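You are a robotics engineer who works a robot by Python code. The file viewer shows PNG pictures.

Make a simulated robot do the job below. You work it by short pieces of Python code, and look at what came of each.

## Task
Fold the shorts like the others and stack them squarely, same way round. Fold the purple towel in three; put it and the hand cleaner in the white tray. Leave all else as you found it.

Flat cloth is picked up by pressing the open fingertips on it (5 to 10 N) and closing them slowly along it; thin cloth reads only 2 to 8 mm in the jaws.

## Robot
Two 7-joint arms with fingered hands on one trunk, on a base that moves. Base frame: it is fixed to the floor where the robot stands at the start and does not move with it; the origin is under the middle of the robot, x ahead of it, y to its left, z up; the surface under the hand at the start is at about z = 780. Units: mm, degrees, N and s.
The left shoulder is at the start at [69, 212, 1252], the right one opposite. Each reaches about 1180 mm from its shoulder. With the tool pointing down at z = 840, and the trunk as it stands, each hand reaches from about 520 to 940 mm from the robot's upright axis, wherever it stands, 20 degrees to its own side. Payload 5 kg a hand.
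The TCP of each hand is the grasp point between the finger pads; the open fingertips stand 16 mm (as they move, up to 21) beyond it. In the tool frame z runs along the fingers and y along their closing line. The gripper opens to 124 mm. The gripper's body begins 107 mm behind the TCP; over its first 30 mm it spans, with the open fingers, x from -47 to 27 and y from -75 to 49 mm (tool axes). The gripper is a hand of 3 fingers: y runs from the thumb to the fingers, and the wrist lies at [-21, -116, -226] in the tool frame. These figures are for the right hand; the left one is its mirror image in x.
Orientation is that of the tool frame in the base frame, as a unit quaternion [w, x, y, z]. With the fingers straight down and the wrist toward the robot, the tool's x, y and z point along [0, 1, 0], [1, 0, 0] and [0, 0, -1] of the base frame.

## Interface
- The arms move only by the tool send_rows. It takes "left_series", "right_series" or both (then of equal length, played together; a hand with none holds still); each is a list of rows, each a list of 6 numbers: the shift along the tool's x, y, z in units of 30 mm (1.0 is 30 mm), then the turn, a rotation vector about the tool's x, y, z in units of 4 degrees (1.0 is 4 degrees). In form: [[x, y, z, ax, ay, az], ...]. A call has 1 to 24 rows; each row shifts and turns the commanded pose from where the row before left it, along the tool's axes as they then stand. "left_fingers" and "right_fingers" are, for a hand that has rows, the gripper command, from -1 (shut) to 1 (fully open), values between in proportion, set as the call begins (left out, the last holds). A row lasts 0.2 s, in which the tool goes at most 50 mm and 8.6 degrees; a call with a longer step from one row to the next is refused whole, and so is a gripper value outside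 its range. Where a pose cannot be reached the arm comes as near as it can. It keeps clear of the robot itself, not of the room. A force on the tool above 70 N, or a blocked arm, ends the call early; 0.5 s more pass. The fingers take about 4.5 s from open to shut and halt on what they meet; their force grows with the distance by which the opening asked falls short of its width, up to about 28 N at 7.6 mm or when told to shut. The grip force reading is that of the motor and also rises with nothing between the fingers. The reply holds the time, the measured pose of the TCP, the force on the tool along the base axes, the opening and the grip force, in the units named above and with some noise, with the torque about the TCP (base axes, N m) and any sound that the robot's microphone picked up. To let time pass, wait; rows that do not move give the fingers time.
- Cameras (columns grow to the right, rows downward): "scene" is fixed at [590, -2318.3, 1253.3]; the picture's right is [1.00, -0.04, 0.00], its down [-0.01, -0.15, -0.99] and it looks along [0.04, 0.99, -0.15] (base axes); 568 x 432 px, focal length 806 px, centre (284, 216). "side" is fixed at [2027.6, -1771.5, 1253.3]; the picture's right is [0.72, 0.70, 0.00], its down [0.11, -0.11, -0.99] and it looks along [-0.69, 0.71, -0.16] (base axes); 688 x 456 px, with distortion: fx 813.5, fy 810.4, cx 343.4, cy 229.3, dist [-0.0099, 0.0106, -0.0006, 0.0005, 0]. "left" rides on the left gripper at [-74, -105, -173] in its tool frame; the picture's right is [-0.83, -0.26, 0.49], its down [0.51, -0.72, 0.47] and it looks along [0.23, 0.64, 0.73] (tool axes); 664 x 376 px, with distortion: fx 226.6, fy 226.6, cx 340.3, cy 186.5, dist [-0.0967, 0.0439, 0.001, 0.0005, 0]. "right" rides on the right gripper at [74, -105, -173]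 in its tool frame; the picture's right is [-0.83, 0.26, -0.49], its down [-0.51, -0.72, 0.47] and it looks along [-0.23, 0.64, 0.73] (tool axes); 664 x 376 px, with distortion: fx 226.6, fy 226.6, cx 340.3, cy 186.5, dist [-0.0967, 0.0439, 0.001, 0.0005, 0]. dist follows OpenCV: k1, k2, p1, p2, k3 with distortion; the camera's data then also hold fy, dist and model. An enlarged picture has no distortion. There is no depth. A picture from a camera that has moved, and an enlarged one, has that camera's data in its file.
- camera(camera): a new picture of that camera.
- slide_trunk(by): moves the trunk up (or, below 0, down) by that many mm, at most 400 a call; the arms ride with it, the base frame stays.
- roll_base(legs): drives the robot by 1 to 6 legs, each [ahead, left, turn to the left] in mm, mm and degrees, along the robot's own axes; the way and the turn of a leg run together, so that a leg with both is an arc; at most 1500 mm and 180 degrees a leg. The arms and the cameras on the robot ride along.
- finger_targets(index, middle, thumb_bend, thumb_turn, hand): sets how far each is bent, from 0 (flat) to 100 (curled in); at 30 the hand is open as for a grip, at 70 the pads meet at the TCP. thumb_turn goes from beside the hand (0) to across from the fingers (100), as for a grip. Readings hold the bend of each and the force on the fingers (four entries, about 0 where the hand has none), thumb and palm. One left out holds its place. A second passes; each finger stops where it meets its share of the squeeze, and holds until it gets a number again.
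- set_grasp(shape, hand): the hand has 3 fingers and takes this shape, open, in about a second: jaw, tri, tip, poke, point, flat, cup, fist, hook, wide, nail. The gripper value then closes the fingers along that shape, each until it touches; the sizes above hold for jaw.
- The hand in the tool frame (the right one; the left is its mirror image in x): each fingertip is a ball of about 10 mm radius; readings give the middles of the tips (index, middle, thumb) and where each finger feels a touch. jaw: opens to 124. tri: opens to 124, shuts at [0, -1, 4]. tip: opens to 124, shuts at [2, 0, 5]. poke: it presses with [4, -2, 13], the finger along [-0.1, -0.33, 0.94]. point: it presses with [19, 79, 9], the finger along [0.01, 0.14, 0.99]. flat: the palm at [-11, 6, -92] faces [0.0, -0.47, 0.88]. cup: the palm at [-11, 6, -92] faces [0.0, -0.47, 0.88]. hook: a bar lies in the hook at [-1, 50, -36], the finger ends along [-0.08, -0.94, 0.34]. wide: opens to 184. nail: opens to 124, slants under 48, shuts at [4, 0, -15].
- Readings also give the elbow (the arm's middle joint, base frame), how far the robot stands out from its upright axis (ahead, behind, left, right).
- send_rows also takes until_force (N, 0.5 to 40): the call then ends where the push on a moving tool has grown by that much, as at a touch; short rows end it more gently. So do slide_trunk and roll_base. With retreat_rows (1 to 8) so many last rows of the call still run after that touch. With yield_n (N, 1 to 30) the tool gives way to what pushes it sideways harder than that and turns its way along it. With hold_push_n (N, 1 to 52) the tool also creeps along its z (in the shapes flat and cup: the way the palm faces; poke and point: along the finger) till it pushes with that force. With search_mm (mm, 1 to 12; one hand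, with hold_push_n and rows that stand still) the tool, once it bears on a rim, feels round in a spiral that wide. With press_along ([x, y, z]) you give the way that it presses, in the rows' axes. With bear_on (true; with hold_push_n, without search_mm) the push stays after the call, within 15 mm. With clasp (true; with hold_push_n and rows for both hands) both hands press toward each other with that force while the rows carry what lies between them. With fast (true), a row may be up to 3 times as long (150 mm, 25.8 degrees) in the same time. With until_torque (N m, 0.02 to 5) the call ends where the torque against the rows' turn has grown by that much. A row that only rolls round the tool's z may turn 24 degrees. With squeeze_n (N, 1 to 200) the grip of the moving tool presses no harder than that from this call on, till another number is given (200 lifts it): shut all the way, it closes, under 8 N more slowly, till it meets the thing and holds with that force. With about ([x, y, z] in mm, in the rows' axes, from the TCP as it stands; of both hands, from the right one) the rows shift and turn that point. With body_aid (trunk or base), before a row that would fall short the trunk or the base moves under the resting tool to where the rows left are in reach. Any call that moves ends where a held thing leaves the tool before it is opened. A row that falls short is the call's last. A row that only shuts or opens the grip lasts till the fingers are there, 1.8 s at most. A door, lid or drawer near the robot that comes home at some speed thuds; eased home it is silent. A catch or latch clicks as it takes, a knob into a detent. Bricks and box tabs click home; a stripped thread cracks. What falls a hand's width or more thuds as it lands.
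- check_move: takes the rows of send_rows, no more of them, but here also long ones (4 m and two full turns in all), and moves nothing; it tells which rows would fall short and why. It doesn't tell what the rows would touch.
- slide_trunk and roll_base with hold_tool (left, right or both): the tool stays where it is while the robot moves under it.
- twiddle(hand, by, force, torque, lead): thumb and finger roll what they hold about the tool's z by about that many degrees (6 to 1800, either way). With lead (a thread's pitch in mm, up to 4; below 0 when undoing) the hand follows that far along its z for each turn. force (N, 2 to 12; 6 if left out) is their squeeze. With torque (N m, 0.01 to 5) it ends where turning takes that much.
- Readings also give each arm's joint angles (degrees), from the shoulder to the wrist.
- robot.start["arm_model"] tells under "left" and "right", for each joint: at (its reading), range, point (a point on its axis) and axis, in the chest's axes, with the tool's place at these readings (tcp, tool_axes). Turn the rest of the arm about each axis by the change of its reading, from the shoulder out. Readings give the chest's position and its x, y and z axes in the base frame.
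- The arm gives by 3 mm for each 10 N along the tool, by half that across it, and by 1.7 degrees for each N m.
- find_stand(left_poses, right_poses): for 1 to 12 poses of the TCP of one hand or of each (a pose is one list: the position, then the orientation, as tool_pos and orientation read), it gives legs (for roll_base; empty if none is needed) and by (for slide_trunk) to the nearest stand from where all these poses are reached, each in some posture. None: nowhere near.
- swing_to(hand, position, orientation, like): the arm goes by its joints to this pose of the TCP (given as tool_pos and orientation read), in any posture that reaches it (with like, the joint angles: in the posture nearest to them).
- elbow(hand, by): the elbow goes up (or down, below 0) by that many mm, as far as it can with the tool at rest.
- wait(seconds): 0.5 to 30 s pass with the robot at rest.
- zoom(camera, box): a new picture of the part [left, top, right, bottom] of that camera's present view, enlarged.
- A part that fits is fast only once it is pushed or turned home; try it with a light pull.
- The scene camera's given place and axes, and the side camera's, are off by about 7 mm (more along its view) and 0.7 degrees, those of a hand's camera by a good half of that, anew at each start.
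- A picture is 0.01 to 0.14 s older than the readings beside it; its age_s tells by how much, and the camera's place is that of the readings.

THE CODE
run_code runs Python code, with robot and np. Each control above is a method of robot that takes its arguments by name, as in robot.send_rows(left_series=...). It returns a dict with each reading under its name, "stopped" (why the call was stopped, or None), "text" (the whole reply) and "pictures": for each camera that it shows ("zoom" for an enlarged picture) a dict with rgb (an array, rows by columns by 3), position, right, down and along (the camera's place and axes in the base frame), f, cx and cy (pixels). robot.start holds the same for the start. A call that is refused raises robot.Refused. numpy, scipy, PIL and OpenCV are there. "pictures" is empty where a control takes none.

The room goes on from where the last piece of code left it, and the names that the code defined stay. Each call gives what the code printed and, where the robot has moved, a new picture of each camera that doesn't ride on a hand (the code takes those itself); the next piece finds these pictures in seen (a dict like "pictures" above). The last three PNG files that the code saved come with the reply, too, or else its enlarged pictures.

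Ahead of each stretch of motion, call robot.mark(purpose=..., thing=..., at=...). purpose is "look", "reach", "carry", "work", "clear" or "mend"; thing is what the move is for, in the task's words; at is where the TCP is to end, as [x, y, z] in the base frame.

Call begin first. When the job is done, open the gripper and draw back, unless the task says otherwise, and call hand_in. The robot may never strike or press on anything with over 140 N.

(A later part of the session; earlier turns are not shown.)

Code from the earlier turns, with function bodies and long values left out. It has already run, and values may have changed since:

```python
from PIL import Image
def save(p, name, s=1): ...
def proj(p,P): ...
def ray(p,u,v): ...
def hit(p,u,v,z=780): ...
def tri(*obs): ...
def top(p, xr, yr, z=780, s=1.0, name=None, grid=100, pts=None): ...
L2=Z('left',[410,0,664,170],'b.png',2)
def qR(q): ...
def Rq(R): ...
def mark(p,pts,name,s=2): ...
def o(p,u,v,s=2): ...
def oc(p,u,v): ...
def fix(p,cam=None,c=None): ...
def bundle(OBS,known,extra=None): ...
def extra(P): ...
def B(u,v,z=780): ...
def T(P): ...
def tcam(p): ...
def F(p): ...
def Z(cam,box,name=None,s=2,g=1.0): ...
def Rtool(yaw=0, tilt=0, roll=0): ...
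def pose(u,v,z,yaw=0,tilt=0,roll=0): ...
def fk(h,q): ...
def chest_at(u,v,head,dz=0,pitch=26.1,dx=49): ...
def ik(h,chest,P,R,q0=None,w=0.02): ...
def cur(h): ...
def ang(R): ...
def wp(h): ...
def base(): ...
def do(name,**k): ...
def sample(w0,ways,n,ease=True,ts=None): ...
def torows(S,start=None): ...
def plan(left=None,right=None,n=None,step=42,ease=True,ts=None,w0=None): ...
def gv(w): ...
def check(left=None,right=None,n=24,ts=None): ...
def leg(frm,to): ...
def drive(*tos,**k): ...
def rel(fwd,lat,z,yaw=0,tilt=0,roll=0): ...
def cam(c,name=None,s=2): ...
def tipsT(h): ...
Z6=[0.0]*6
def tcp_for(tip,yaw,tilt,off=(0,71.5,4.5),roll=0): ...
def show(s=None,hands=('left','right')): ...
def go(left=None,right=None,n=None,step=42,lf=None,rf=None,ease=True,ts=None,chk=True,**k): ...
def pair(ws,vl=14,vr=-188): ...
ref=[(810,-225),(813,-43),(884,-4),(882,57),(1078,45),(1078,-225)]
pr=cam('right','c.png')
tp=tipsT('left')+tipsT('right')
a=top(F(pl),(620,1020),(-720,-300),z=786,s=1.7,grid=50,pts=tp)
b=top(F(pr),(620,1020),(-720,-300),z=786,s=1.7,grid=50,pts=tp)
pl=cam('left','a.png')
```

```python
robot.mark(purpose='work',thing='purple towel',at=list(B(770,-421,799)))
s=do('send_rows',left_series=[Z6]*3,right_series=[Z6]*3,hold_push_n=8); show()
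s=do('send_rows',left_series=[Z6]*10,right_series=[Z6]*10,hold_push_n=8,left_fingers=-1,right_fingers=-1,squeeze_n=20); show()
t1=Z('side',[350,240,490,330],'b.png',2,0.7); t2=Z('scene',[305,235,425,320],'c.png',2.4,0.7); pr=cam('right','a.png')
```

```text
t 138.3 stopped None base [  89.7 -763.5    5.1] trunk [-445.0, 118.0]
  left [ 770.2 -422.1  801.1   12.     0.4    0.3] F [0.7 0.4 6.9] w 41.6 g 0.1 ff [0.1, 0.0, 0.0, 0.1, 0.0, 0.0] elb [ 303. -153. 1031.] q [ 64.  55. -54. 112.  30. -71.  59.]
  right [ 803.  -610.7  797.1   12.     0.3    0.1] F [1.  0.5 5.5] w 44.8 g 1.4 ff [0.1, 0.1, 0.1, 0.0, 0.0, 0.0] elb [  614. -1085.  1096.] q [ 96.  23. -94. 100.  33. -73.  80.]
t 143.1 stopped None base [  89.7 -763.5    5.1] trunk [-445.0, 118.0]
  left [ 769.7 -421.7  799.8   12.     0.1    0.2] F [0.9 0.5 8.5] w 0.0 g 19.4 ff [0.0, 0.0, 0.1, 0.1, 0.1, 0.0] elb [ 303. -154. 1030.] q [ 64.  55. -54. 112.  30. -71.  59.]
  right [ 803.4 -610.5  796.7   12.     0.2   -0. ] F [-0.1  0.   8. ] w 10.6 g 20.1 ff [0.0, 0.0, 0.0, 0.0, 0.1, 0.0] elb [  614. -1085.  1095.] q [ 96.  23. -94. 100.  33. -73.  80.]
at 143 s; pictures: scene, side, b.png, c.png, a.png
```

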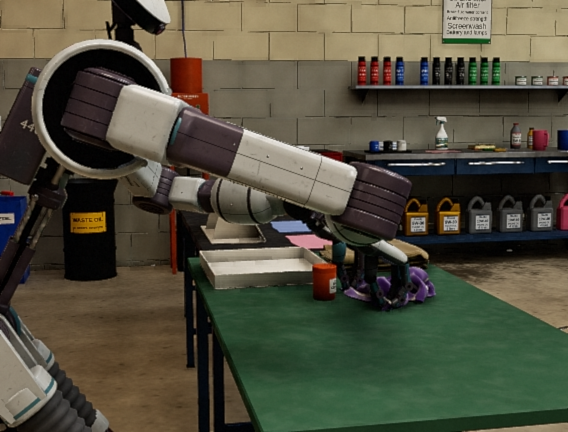

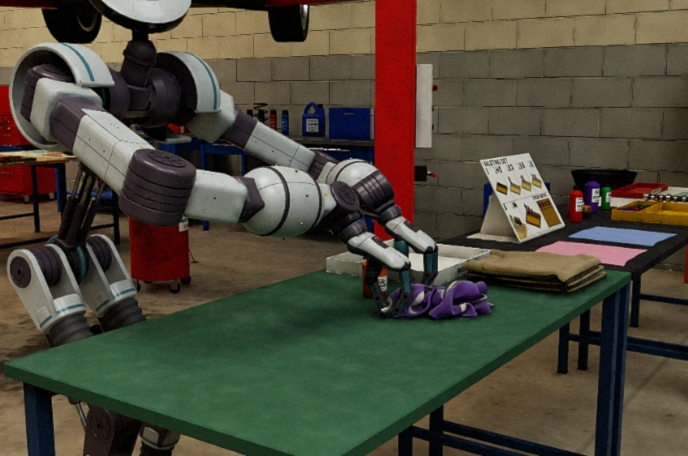

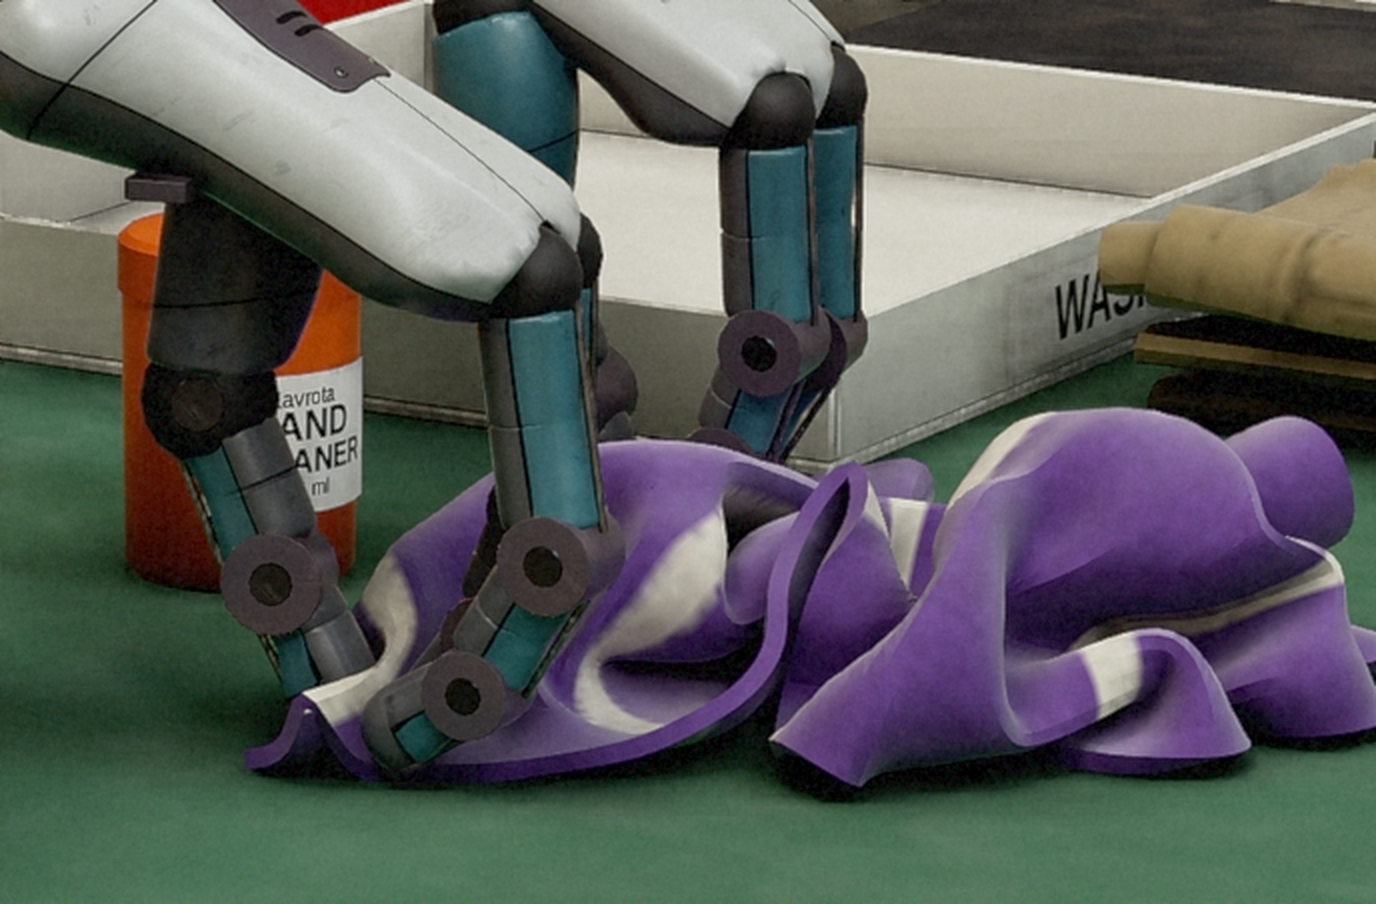

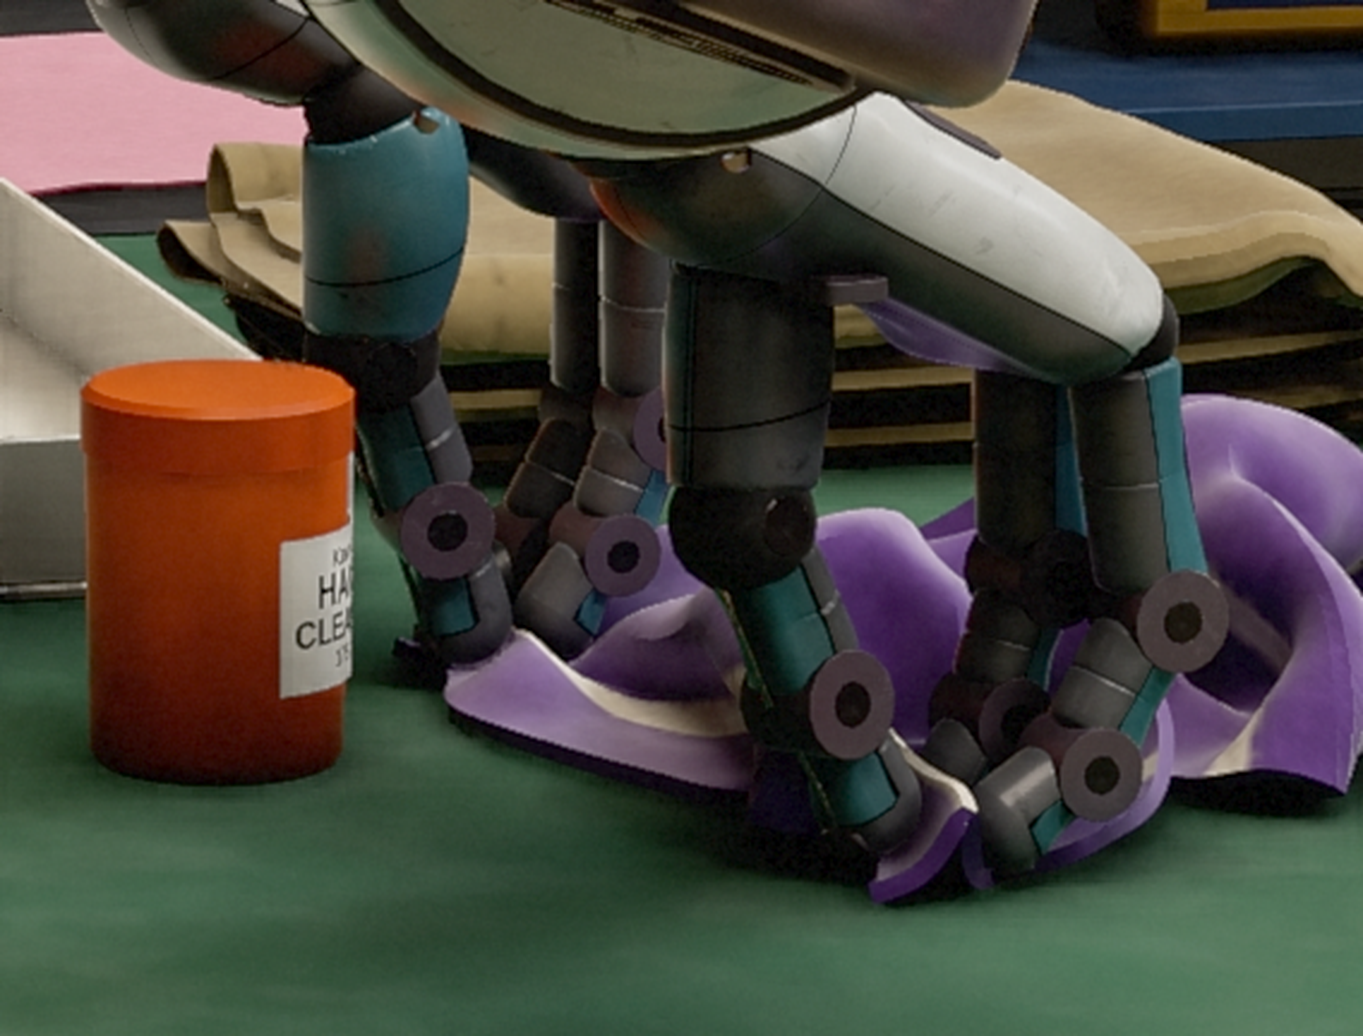

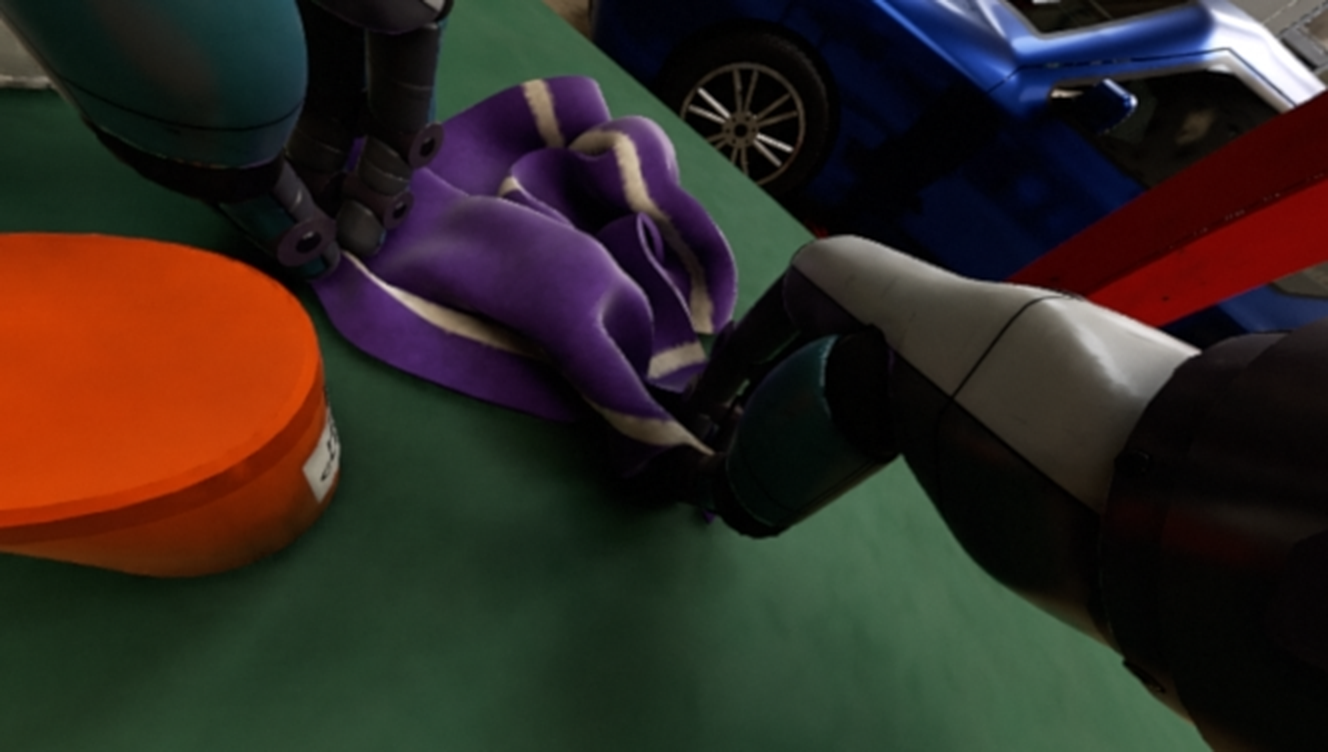

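```python
robot.mark(purpose='work',thing='purple towel',at=list(B(790,-425,880)))
go(left=[[774,-421,830,11,0,0],[790,-425,885,8,0,0]],right=[[805,-614,828,11,0,0],[812,-635,885,8,0,0]],n=8)
t1=Z('side',[350,220,500,330],'b.png',2,0.7); t2=Z('scene',[305,225,445,320],'c.png',2.4,0.7); pr=cam('right','a.png')
```

```text
t 145.4 stopped None base [  89.7 -763.4    5.1] trunk [-445.0, 118.0]
  left [ 790.  -424.5  879.7    8.     0.1   -0.1] F [0.3 0.  0.2] w 0.0 g 20.3 ff [0.0, 0.0, 0.0, 0.0, 0.0, 0.0] elb [ 324. -149. 1059.] q [ 71.  56. -52. 113.  39. -74.  52.]
  right [ 812.3 -635.5  880.2    8.1   -0.2    0. ] F [-0.1  0.4 -0.2] w 9.9 g 20.2 ff [0.1, 0.0, 0.1, 0.0, 0.1, 0.0] elb [  620. -1107.  1138.] q [101.  26. -90. 105.  39. -79.  80.]
at 145 s; pictures: scene, side, b.png, c.png, a.png
```

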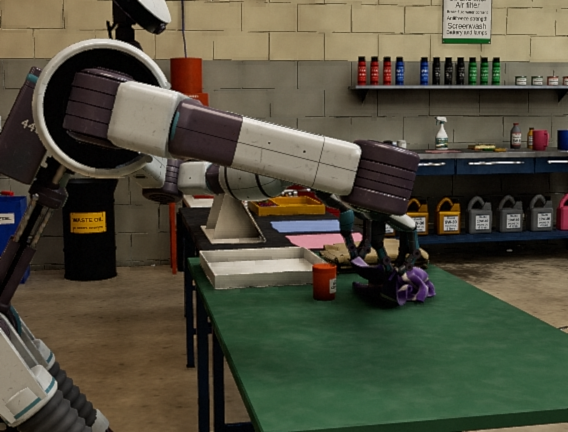

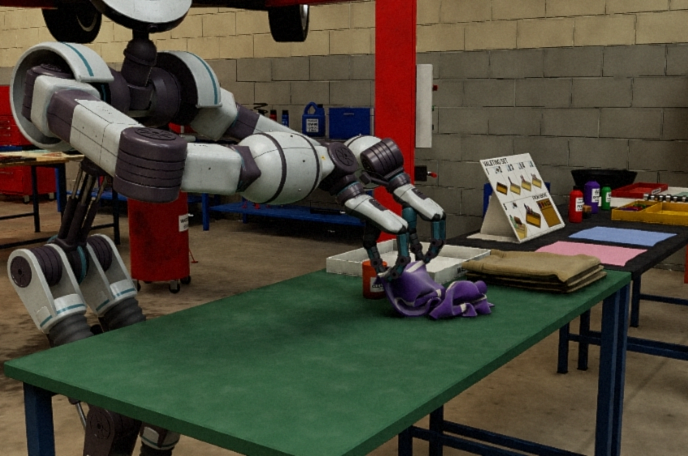

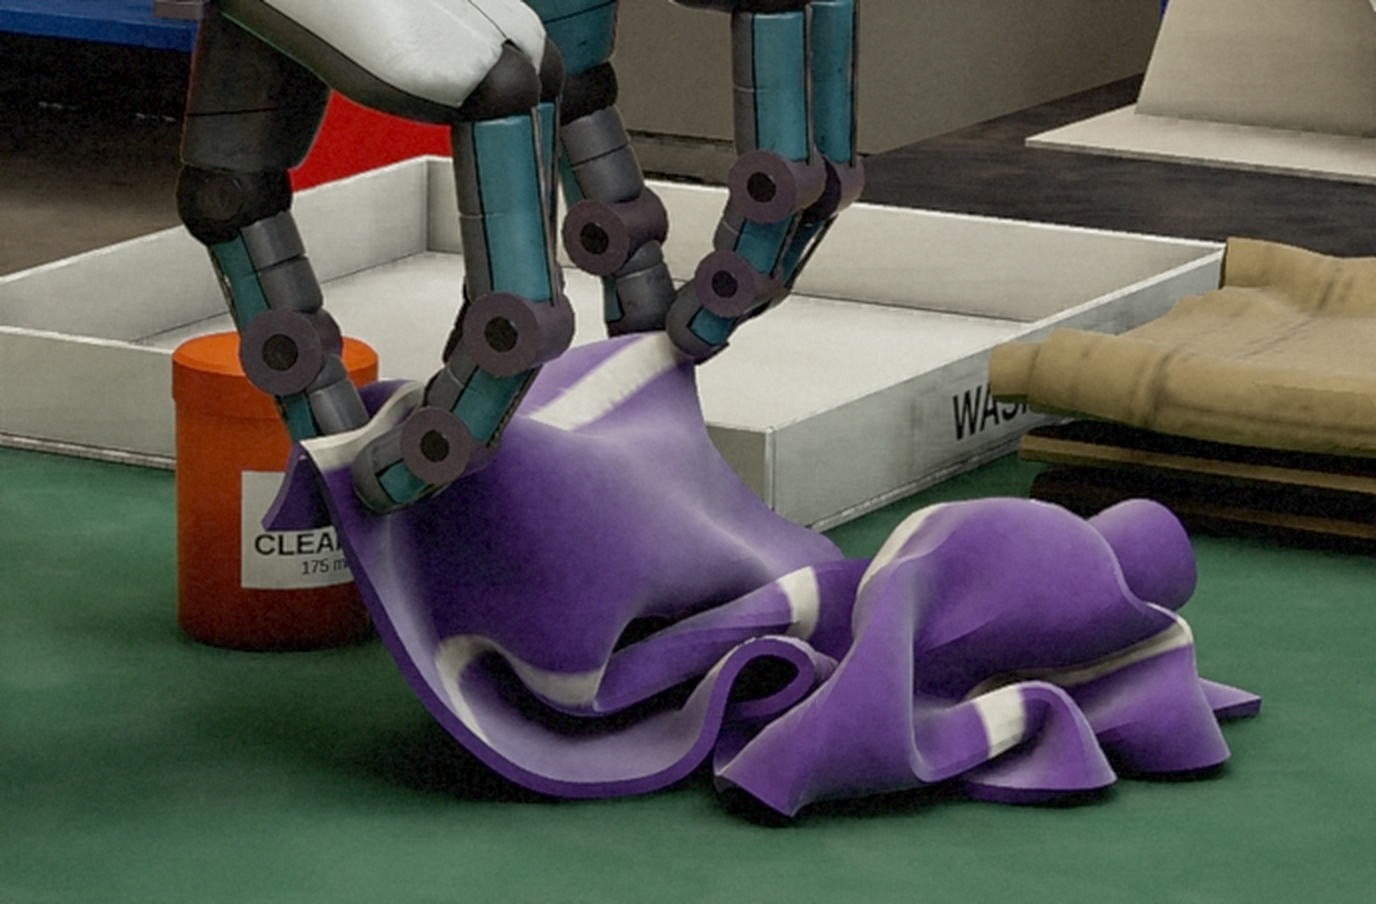

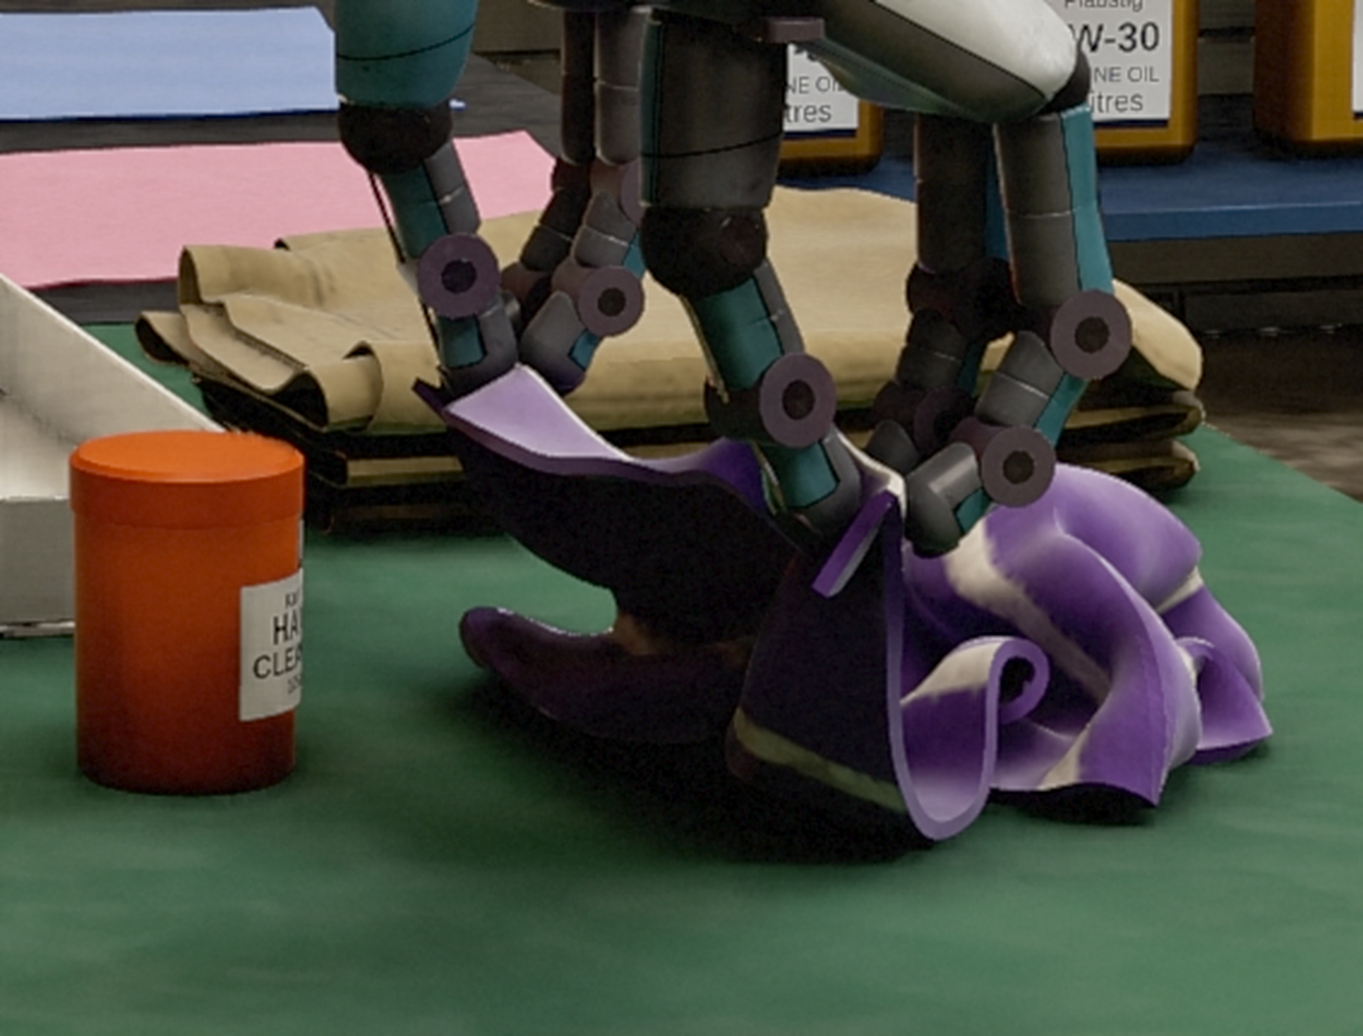

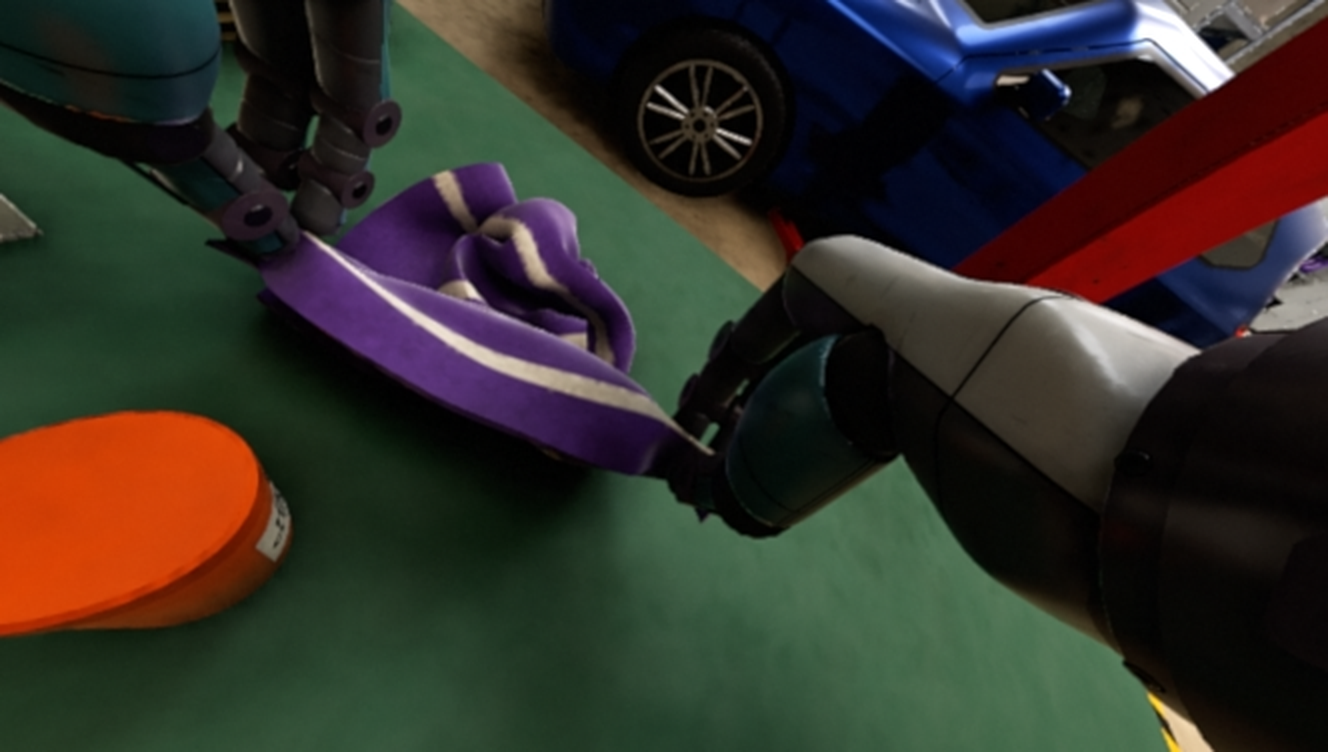

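```python
robot.mark(purpose='work',thing='purple towel',at=list(B(860,-500,1270)))
go(left=[[830,-425,1000,4,5,0],[860,-450,1150,2,15,0],[860,-500,1270,0,25,0]],right=[[840,-643,1000,4,5,0],[865,-671,1150,2,15,0],[860,-722,1270,0,25,0]],n=20)
t1=Z('side',[300,20,560,340],'b.png',2,0.7); t2=Z('scene',[290,50,500,330],'c.png',2.4,0.7); pr=cam('right','a.png')
```

```text
t 149.8 stopped None base [  89.6 -763.5    5.1] trunk [-445.0, 118.0]
  left [ 860.9 -499.7 1270.1    0.    24.8   -0.1] F [ 1.8 -0.6  0.3] w 0.0 g 20.2 ff [0.0, 0.0, 0.0, 0.0, 0.1, 0.0] elb [ 446. -190. 1168.] q [ 98.  46. -43. 115.  43. -84.  45.]
  right [ 859.  -722.8 1270.2    0.1   24.7   -0.2] F [ 0.1  1.1 -0.7] w 8.6 g 20.4 ff [0.0, 0.1, 0.0, 0.1, 0.0, 0.0] elb [  606. -1170.  1319.] q [124.  34. -77. 114.  42. -94.  77.]
at 152 s; pictures: scene, side, b.png, c.png, a.png
```

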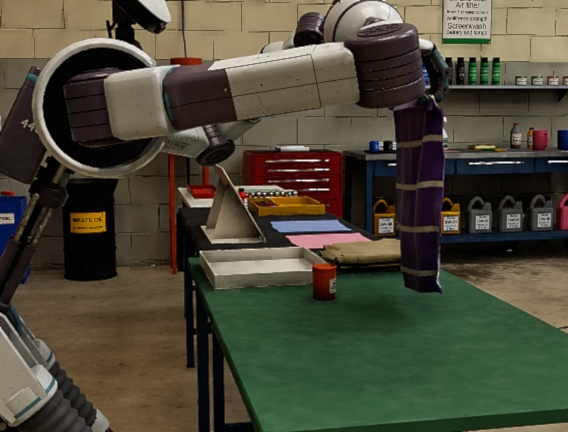

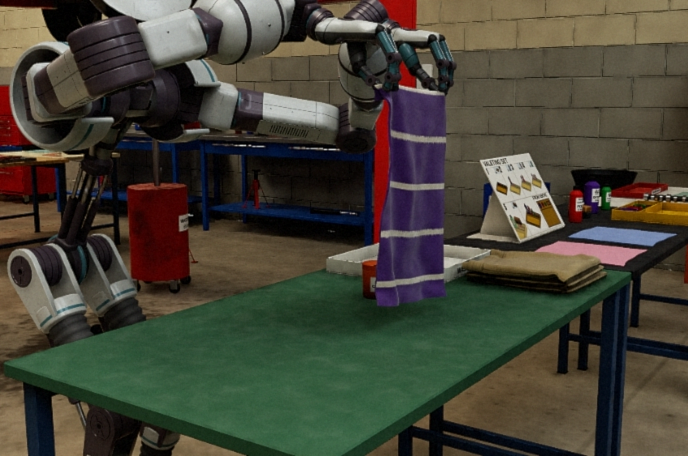

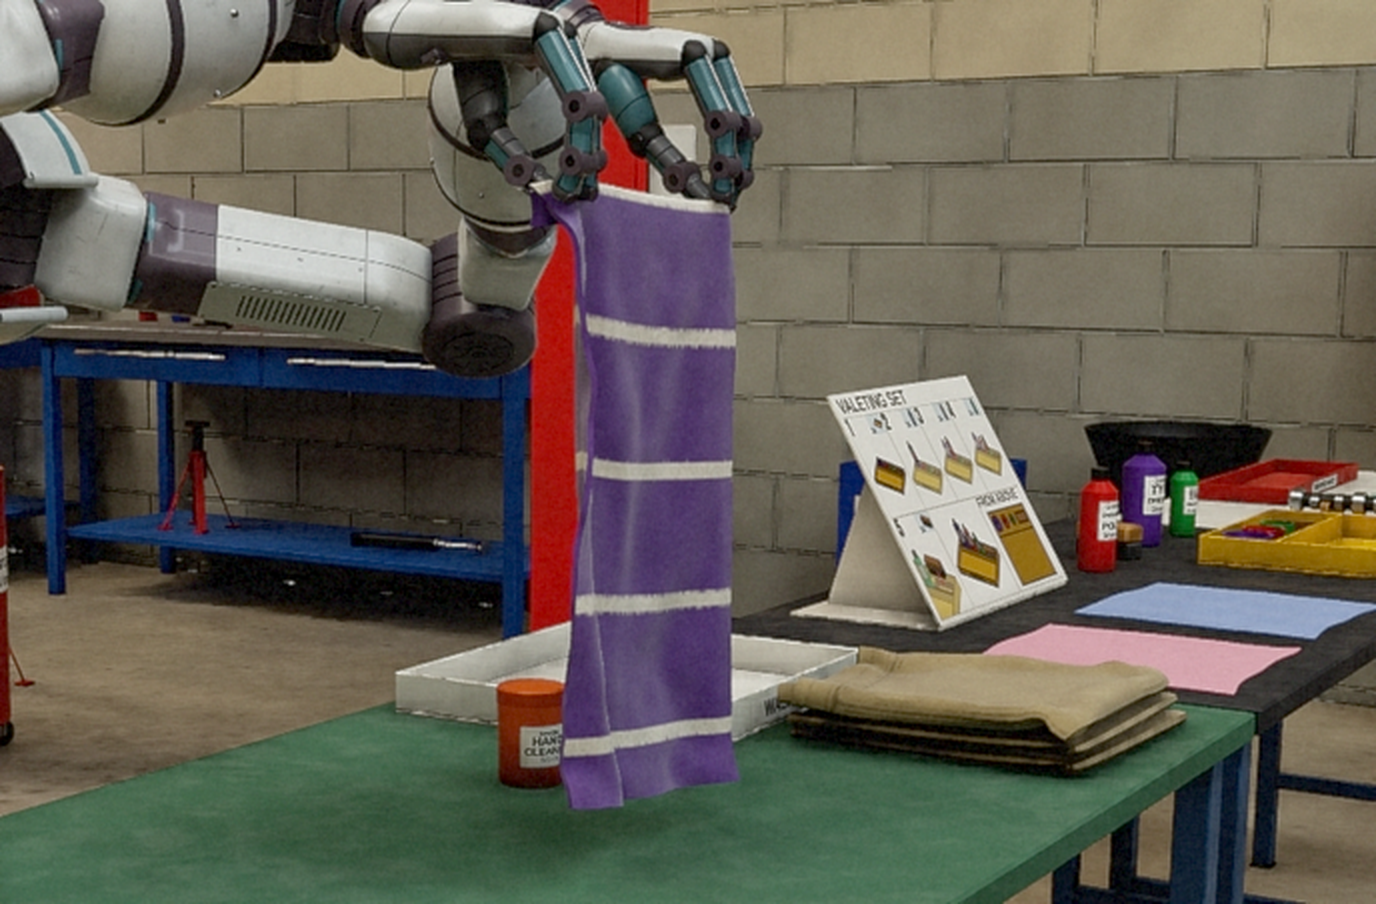

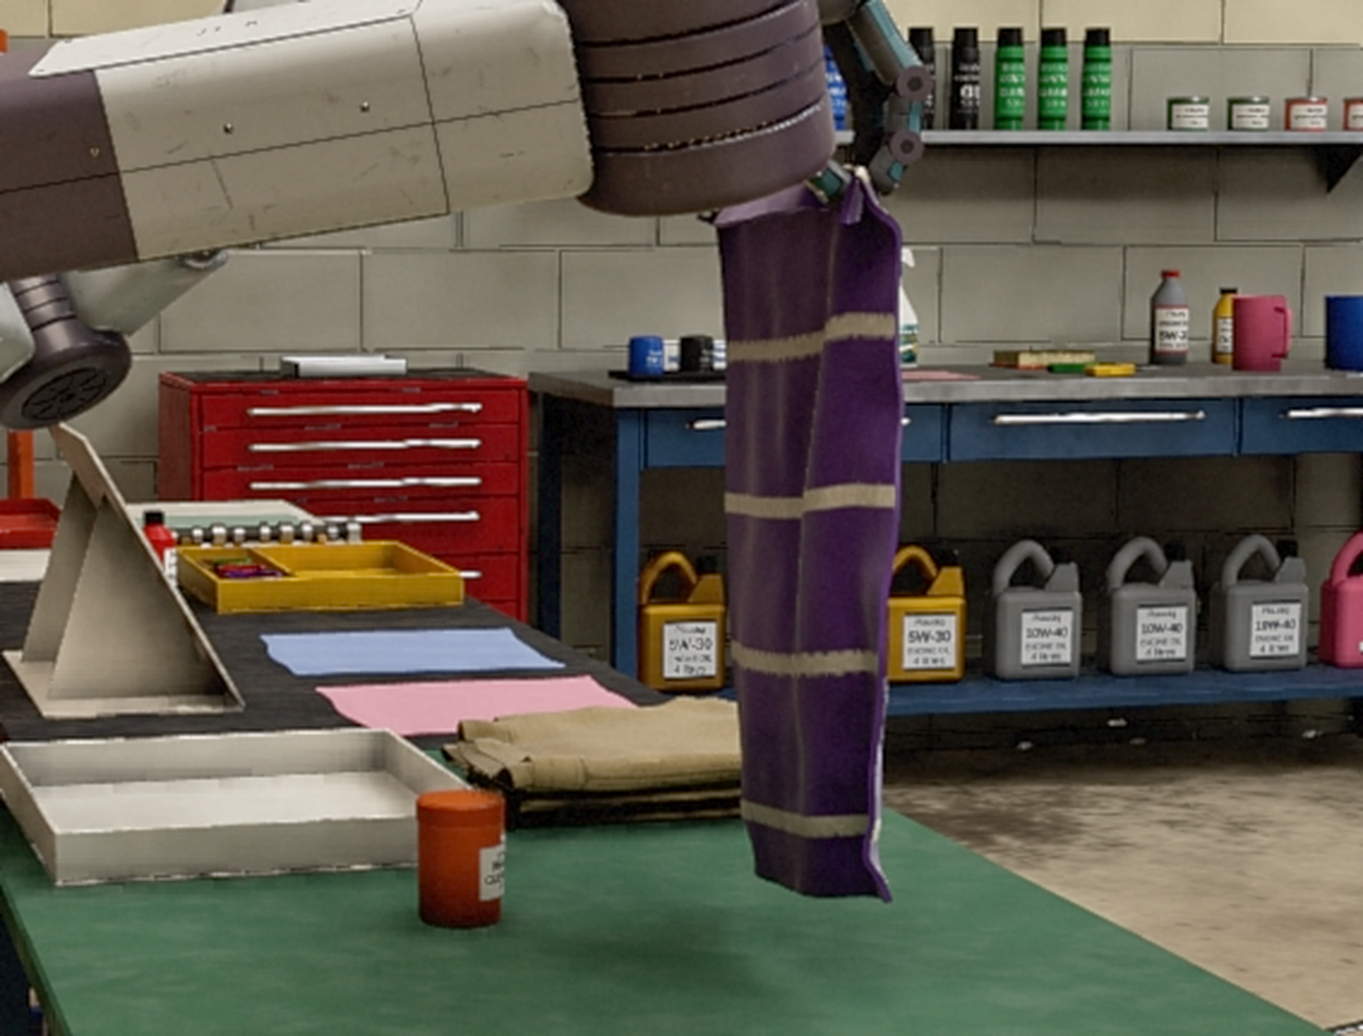

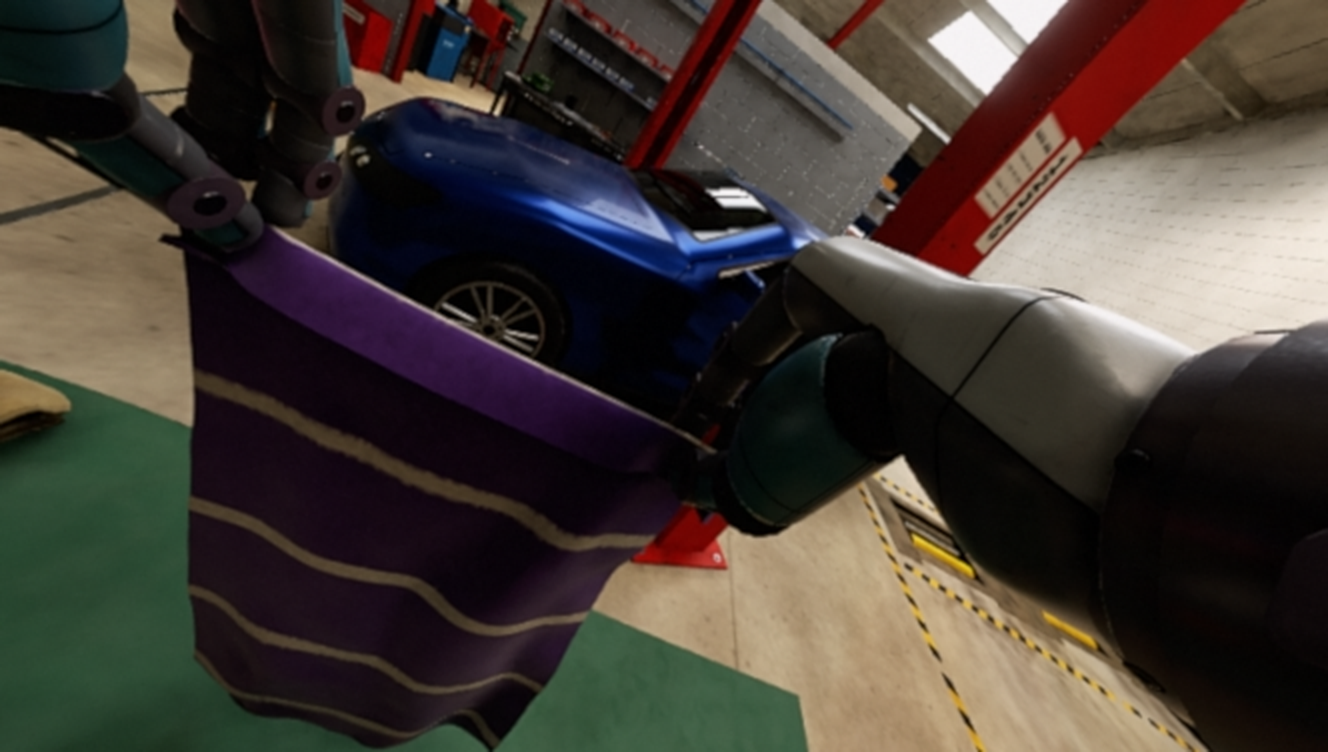

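```python
for nm,a,b in [('bottom right',(572,808),(888,900)),('bottom left',(738,780),(757,875)),('stripe5 right',(563,748),(872,825)),('stripe3 right',(592,468),(893,495)),('top right corner',(532,227),(843,222)),('stripe1 right',(533,188),(860,172))]:
    X,e=tri((F(t1),a[0]/2,a[1]/2),(F(t2),b[0]/2.4,b[1]/2.4)); print(nm,X.round(),e)
ch=chest_at(-280,-900,0)
for u,z,tl in((385,1260,35),(385,1190,30),(560,1060,15),(705,895,0),(600,805,0),(390,780,60),(390,780,75),(540,930,30),(680,820,-15)):
    q_,e,el=ik('left',ch,B(u,-789,z),Rtool(0,tl),[80,40,-45,115,35,-85,50]); q2_,e2,el2=ik('right',ch,B(u,-1011,z),Rtool(0,tl),[100,30,-75,115,40,-90,77])
    print('  ',u,z,tl,round(e),q_.round(),T(el).round(),'|',round(e2),q2_.round(),T(el2).round())
```

```text
bottom right [ 889. -743.  844.] [0.6, 0.6]
bottom left [ 897. -501.  810.] [3.9, 3.9]
stripe5 right [ 880. -739.  887.] [2.8, 2.8]
stripe3 right [ 893. -726. 1085.] [2.7, 2.7]
top right corner [ 852. -740. 1247.] [1.4, 1.4]
stripe1 right [ 858. -749. 1275.] [2.6, 2.6]
   385 1260 35 0 [  92.   39.  -42.  137.   24. -104.   57.] [ 153. -408. 1119.] | 0 [112.  49. -65. 137.  32. -95.  74.] [  125. -1452.  1242.]
   385 1190 30 0 [  86.   40.  -44.  138.   22. -102.   59.] [ 131. -400. 1083.] | 0 [107.  50. -68. 138.  30. -93.  76.] [  118. -1457.  1213.]
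   560 1060 15 0 [ 85.  34. -49. 107.  27. -85.  50.] [ 152. -445. 1059.] | 0 [103.  42. -73. 107.  36. -76.  65.] [  160. -1404.  1174.]
   705 895 0 0 [ 88.  19. -52.  64.  34. -70.  34.] [ 205. -557. 1057.] | 0 [ 99.  24. -74.  64.  47. -62.  44.] [  220. -1277.  1127.]
   600 805 0 0 [ 76.  27. -54.  83.  28. -71.  44.] [ 138. -495.  988.] | 0 [ 92.  33. -79.  83.  39. -62.  59.] [  173. -1343.  1085.]
   390 780 60 0 [ 57.  44. -83. 111. -64. -74. 109.] [ -18. -380.  941.] | 0 [  82.   42. -114.  111.  -53.  -91.  119.] [   94. -1405.  1029.]
   390 780 75 0 [ 65.  41. -96. 101. -77. -88. 120.] [  24. -403.  948.] | 0 [  85.   35. -125.  101.  -62. -105.  127.] [  129. -1359.  1025.]
   540 930 30 0 [ 67.  37. -52. 112.  -0. -68.  61.] [  67. -423.  967.] | 0 [ 90.  45. -81. 112.   3. -67.  82.] [  118. -1422.  1097.]
   680 820 -15 0 [ 89.  14. -51.  50.  40. -75.  26.] [ 216. -602. 1055.] | 0 [ 96.  18. -71.  50.  55. -69.  32.] [  229. -1224.  1102.]
at 152 s; pictures: none, as the robot has not moved
```

```python
robot.mark(purpose='carry',thing='purple towel',at=list(B(350,-789,1200)))
drive((10,-870,3),(-290,-900,0))
def pr2(ws,vl=-788,vr=-1012,dzl=0): return dict(left=[[w[0],vl,w[1]+dzl,0,w[2],0] for w in ws],right=[[w[0],vr,w[1],0,w[2],0] for w in ws])
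go(**pr2([(345,1262,28),(338,1195,22)],dzl=3),n=12,ts=[0,2,3])
t1=Z('side',[0,20,330,400],'b.png',2,0.7); t2=Z('scene',[100,50,400,420],'c.png',2.4,0.7); pr=cam('right','a.png')
```

```text
t 155.5 stopped None base [-286.2 -897.2   -0.3] trunk [-447.0, 117.0]
  left [ 508.9 -707.3 1269.8   -5.4   24.8   -0.2] F [1.9 0.2 0.8] w 0.0 g 14.2 ff [0.0, 0.0, 0.0, 0.0, 0.1, 0.1] elb [ 125. -358. 1168.] q [ 98.  46. -43. 115.  43. -84.  45.]
  right [ 486.3 -928.9 1269.9   -5.5   24.9    0.1] F [ 0.2  0.3 -0.7] w 8.6 g 20.2 ff [0.0, 0.0, 0.0, 0.1, 0.1, 0.0] elb [  190. -1351.  1318.] q [124.  34. -77. 114.  41. -94.  77.]
t 158.7 stopped None base [-286.2 -897.2   -0.3] trunk [-447.0, 117.0]
  left [ 337.5 -787.9 1197.5   -0.    22.2   -0.1] F [1.5 0.1 0.5] w 0.0 g 3.2 ff [0.1, 0.0, 0.1, 0.0, 0.0, 0.1] elb [ 136. -372. 1160.] q [  97.   44.  -51.  140.   38. -106.   69.]
  right [  337.8 -1012.4  1194.7    -0.2    22.     -0. ] F [ 0.2 -0.1 -0.8] w 8.6 g 20.0 ff [0.1, 0.0, 0.0, 0.0, 0.0, 0.0] elb [  100. -1467.  1280.] q [119.  52. -76. 140.  45. -94.  81.]
at 160 s; pictures: scene, side, b.png, c.png, a.png
```

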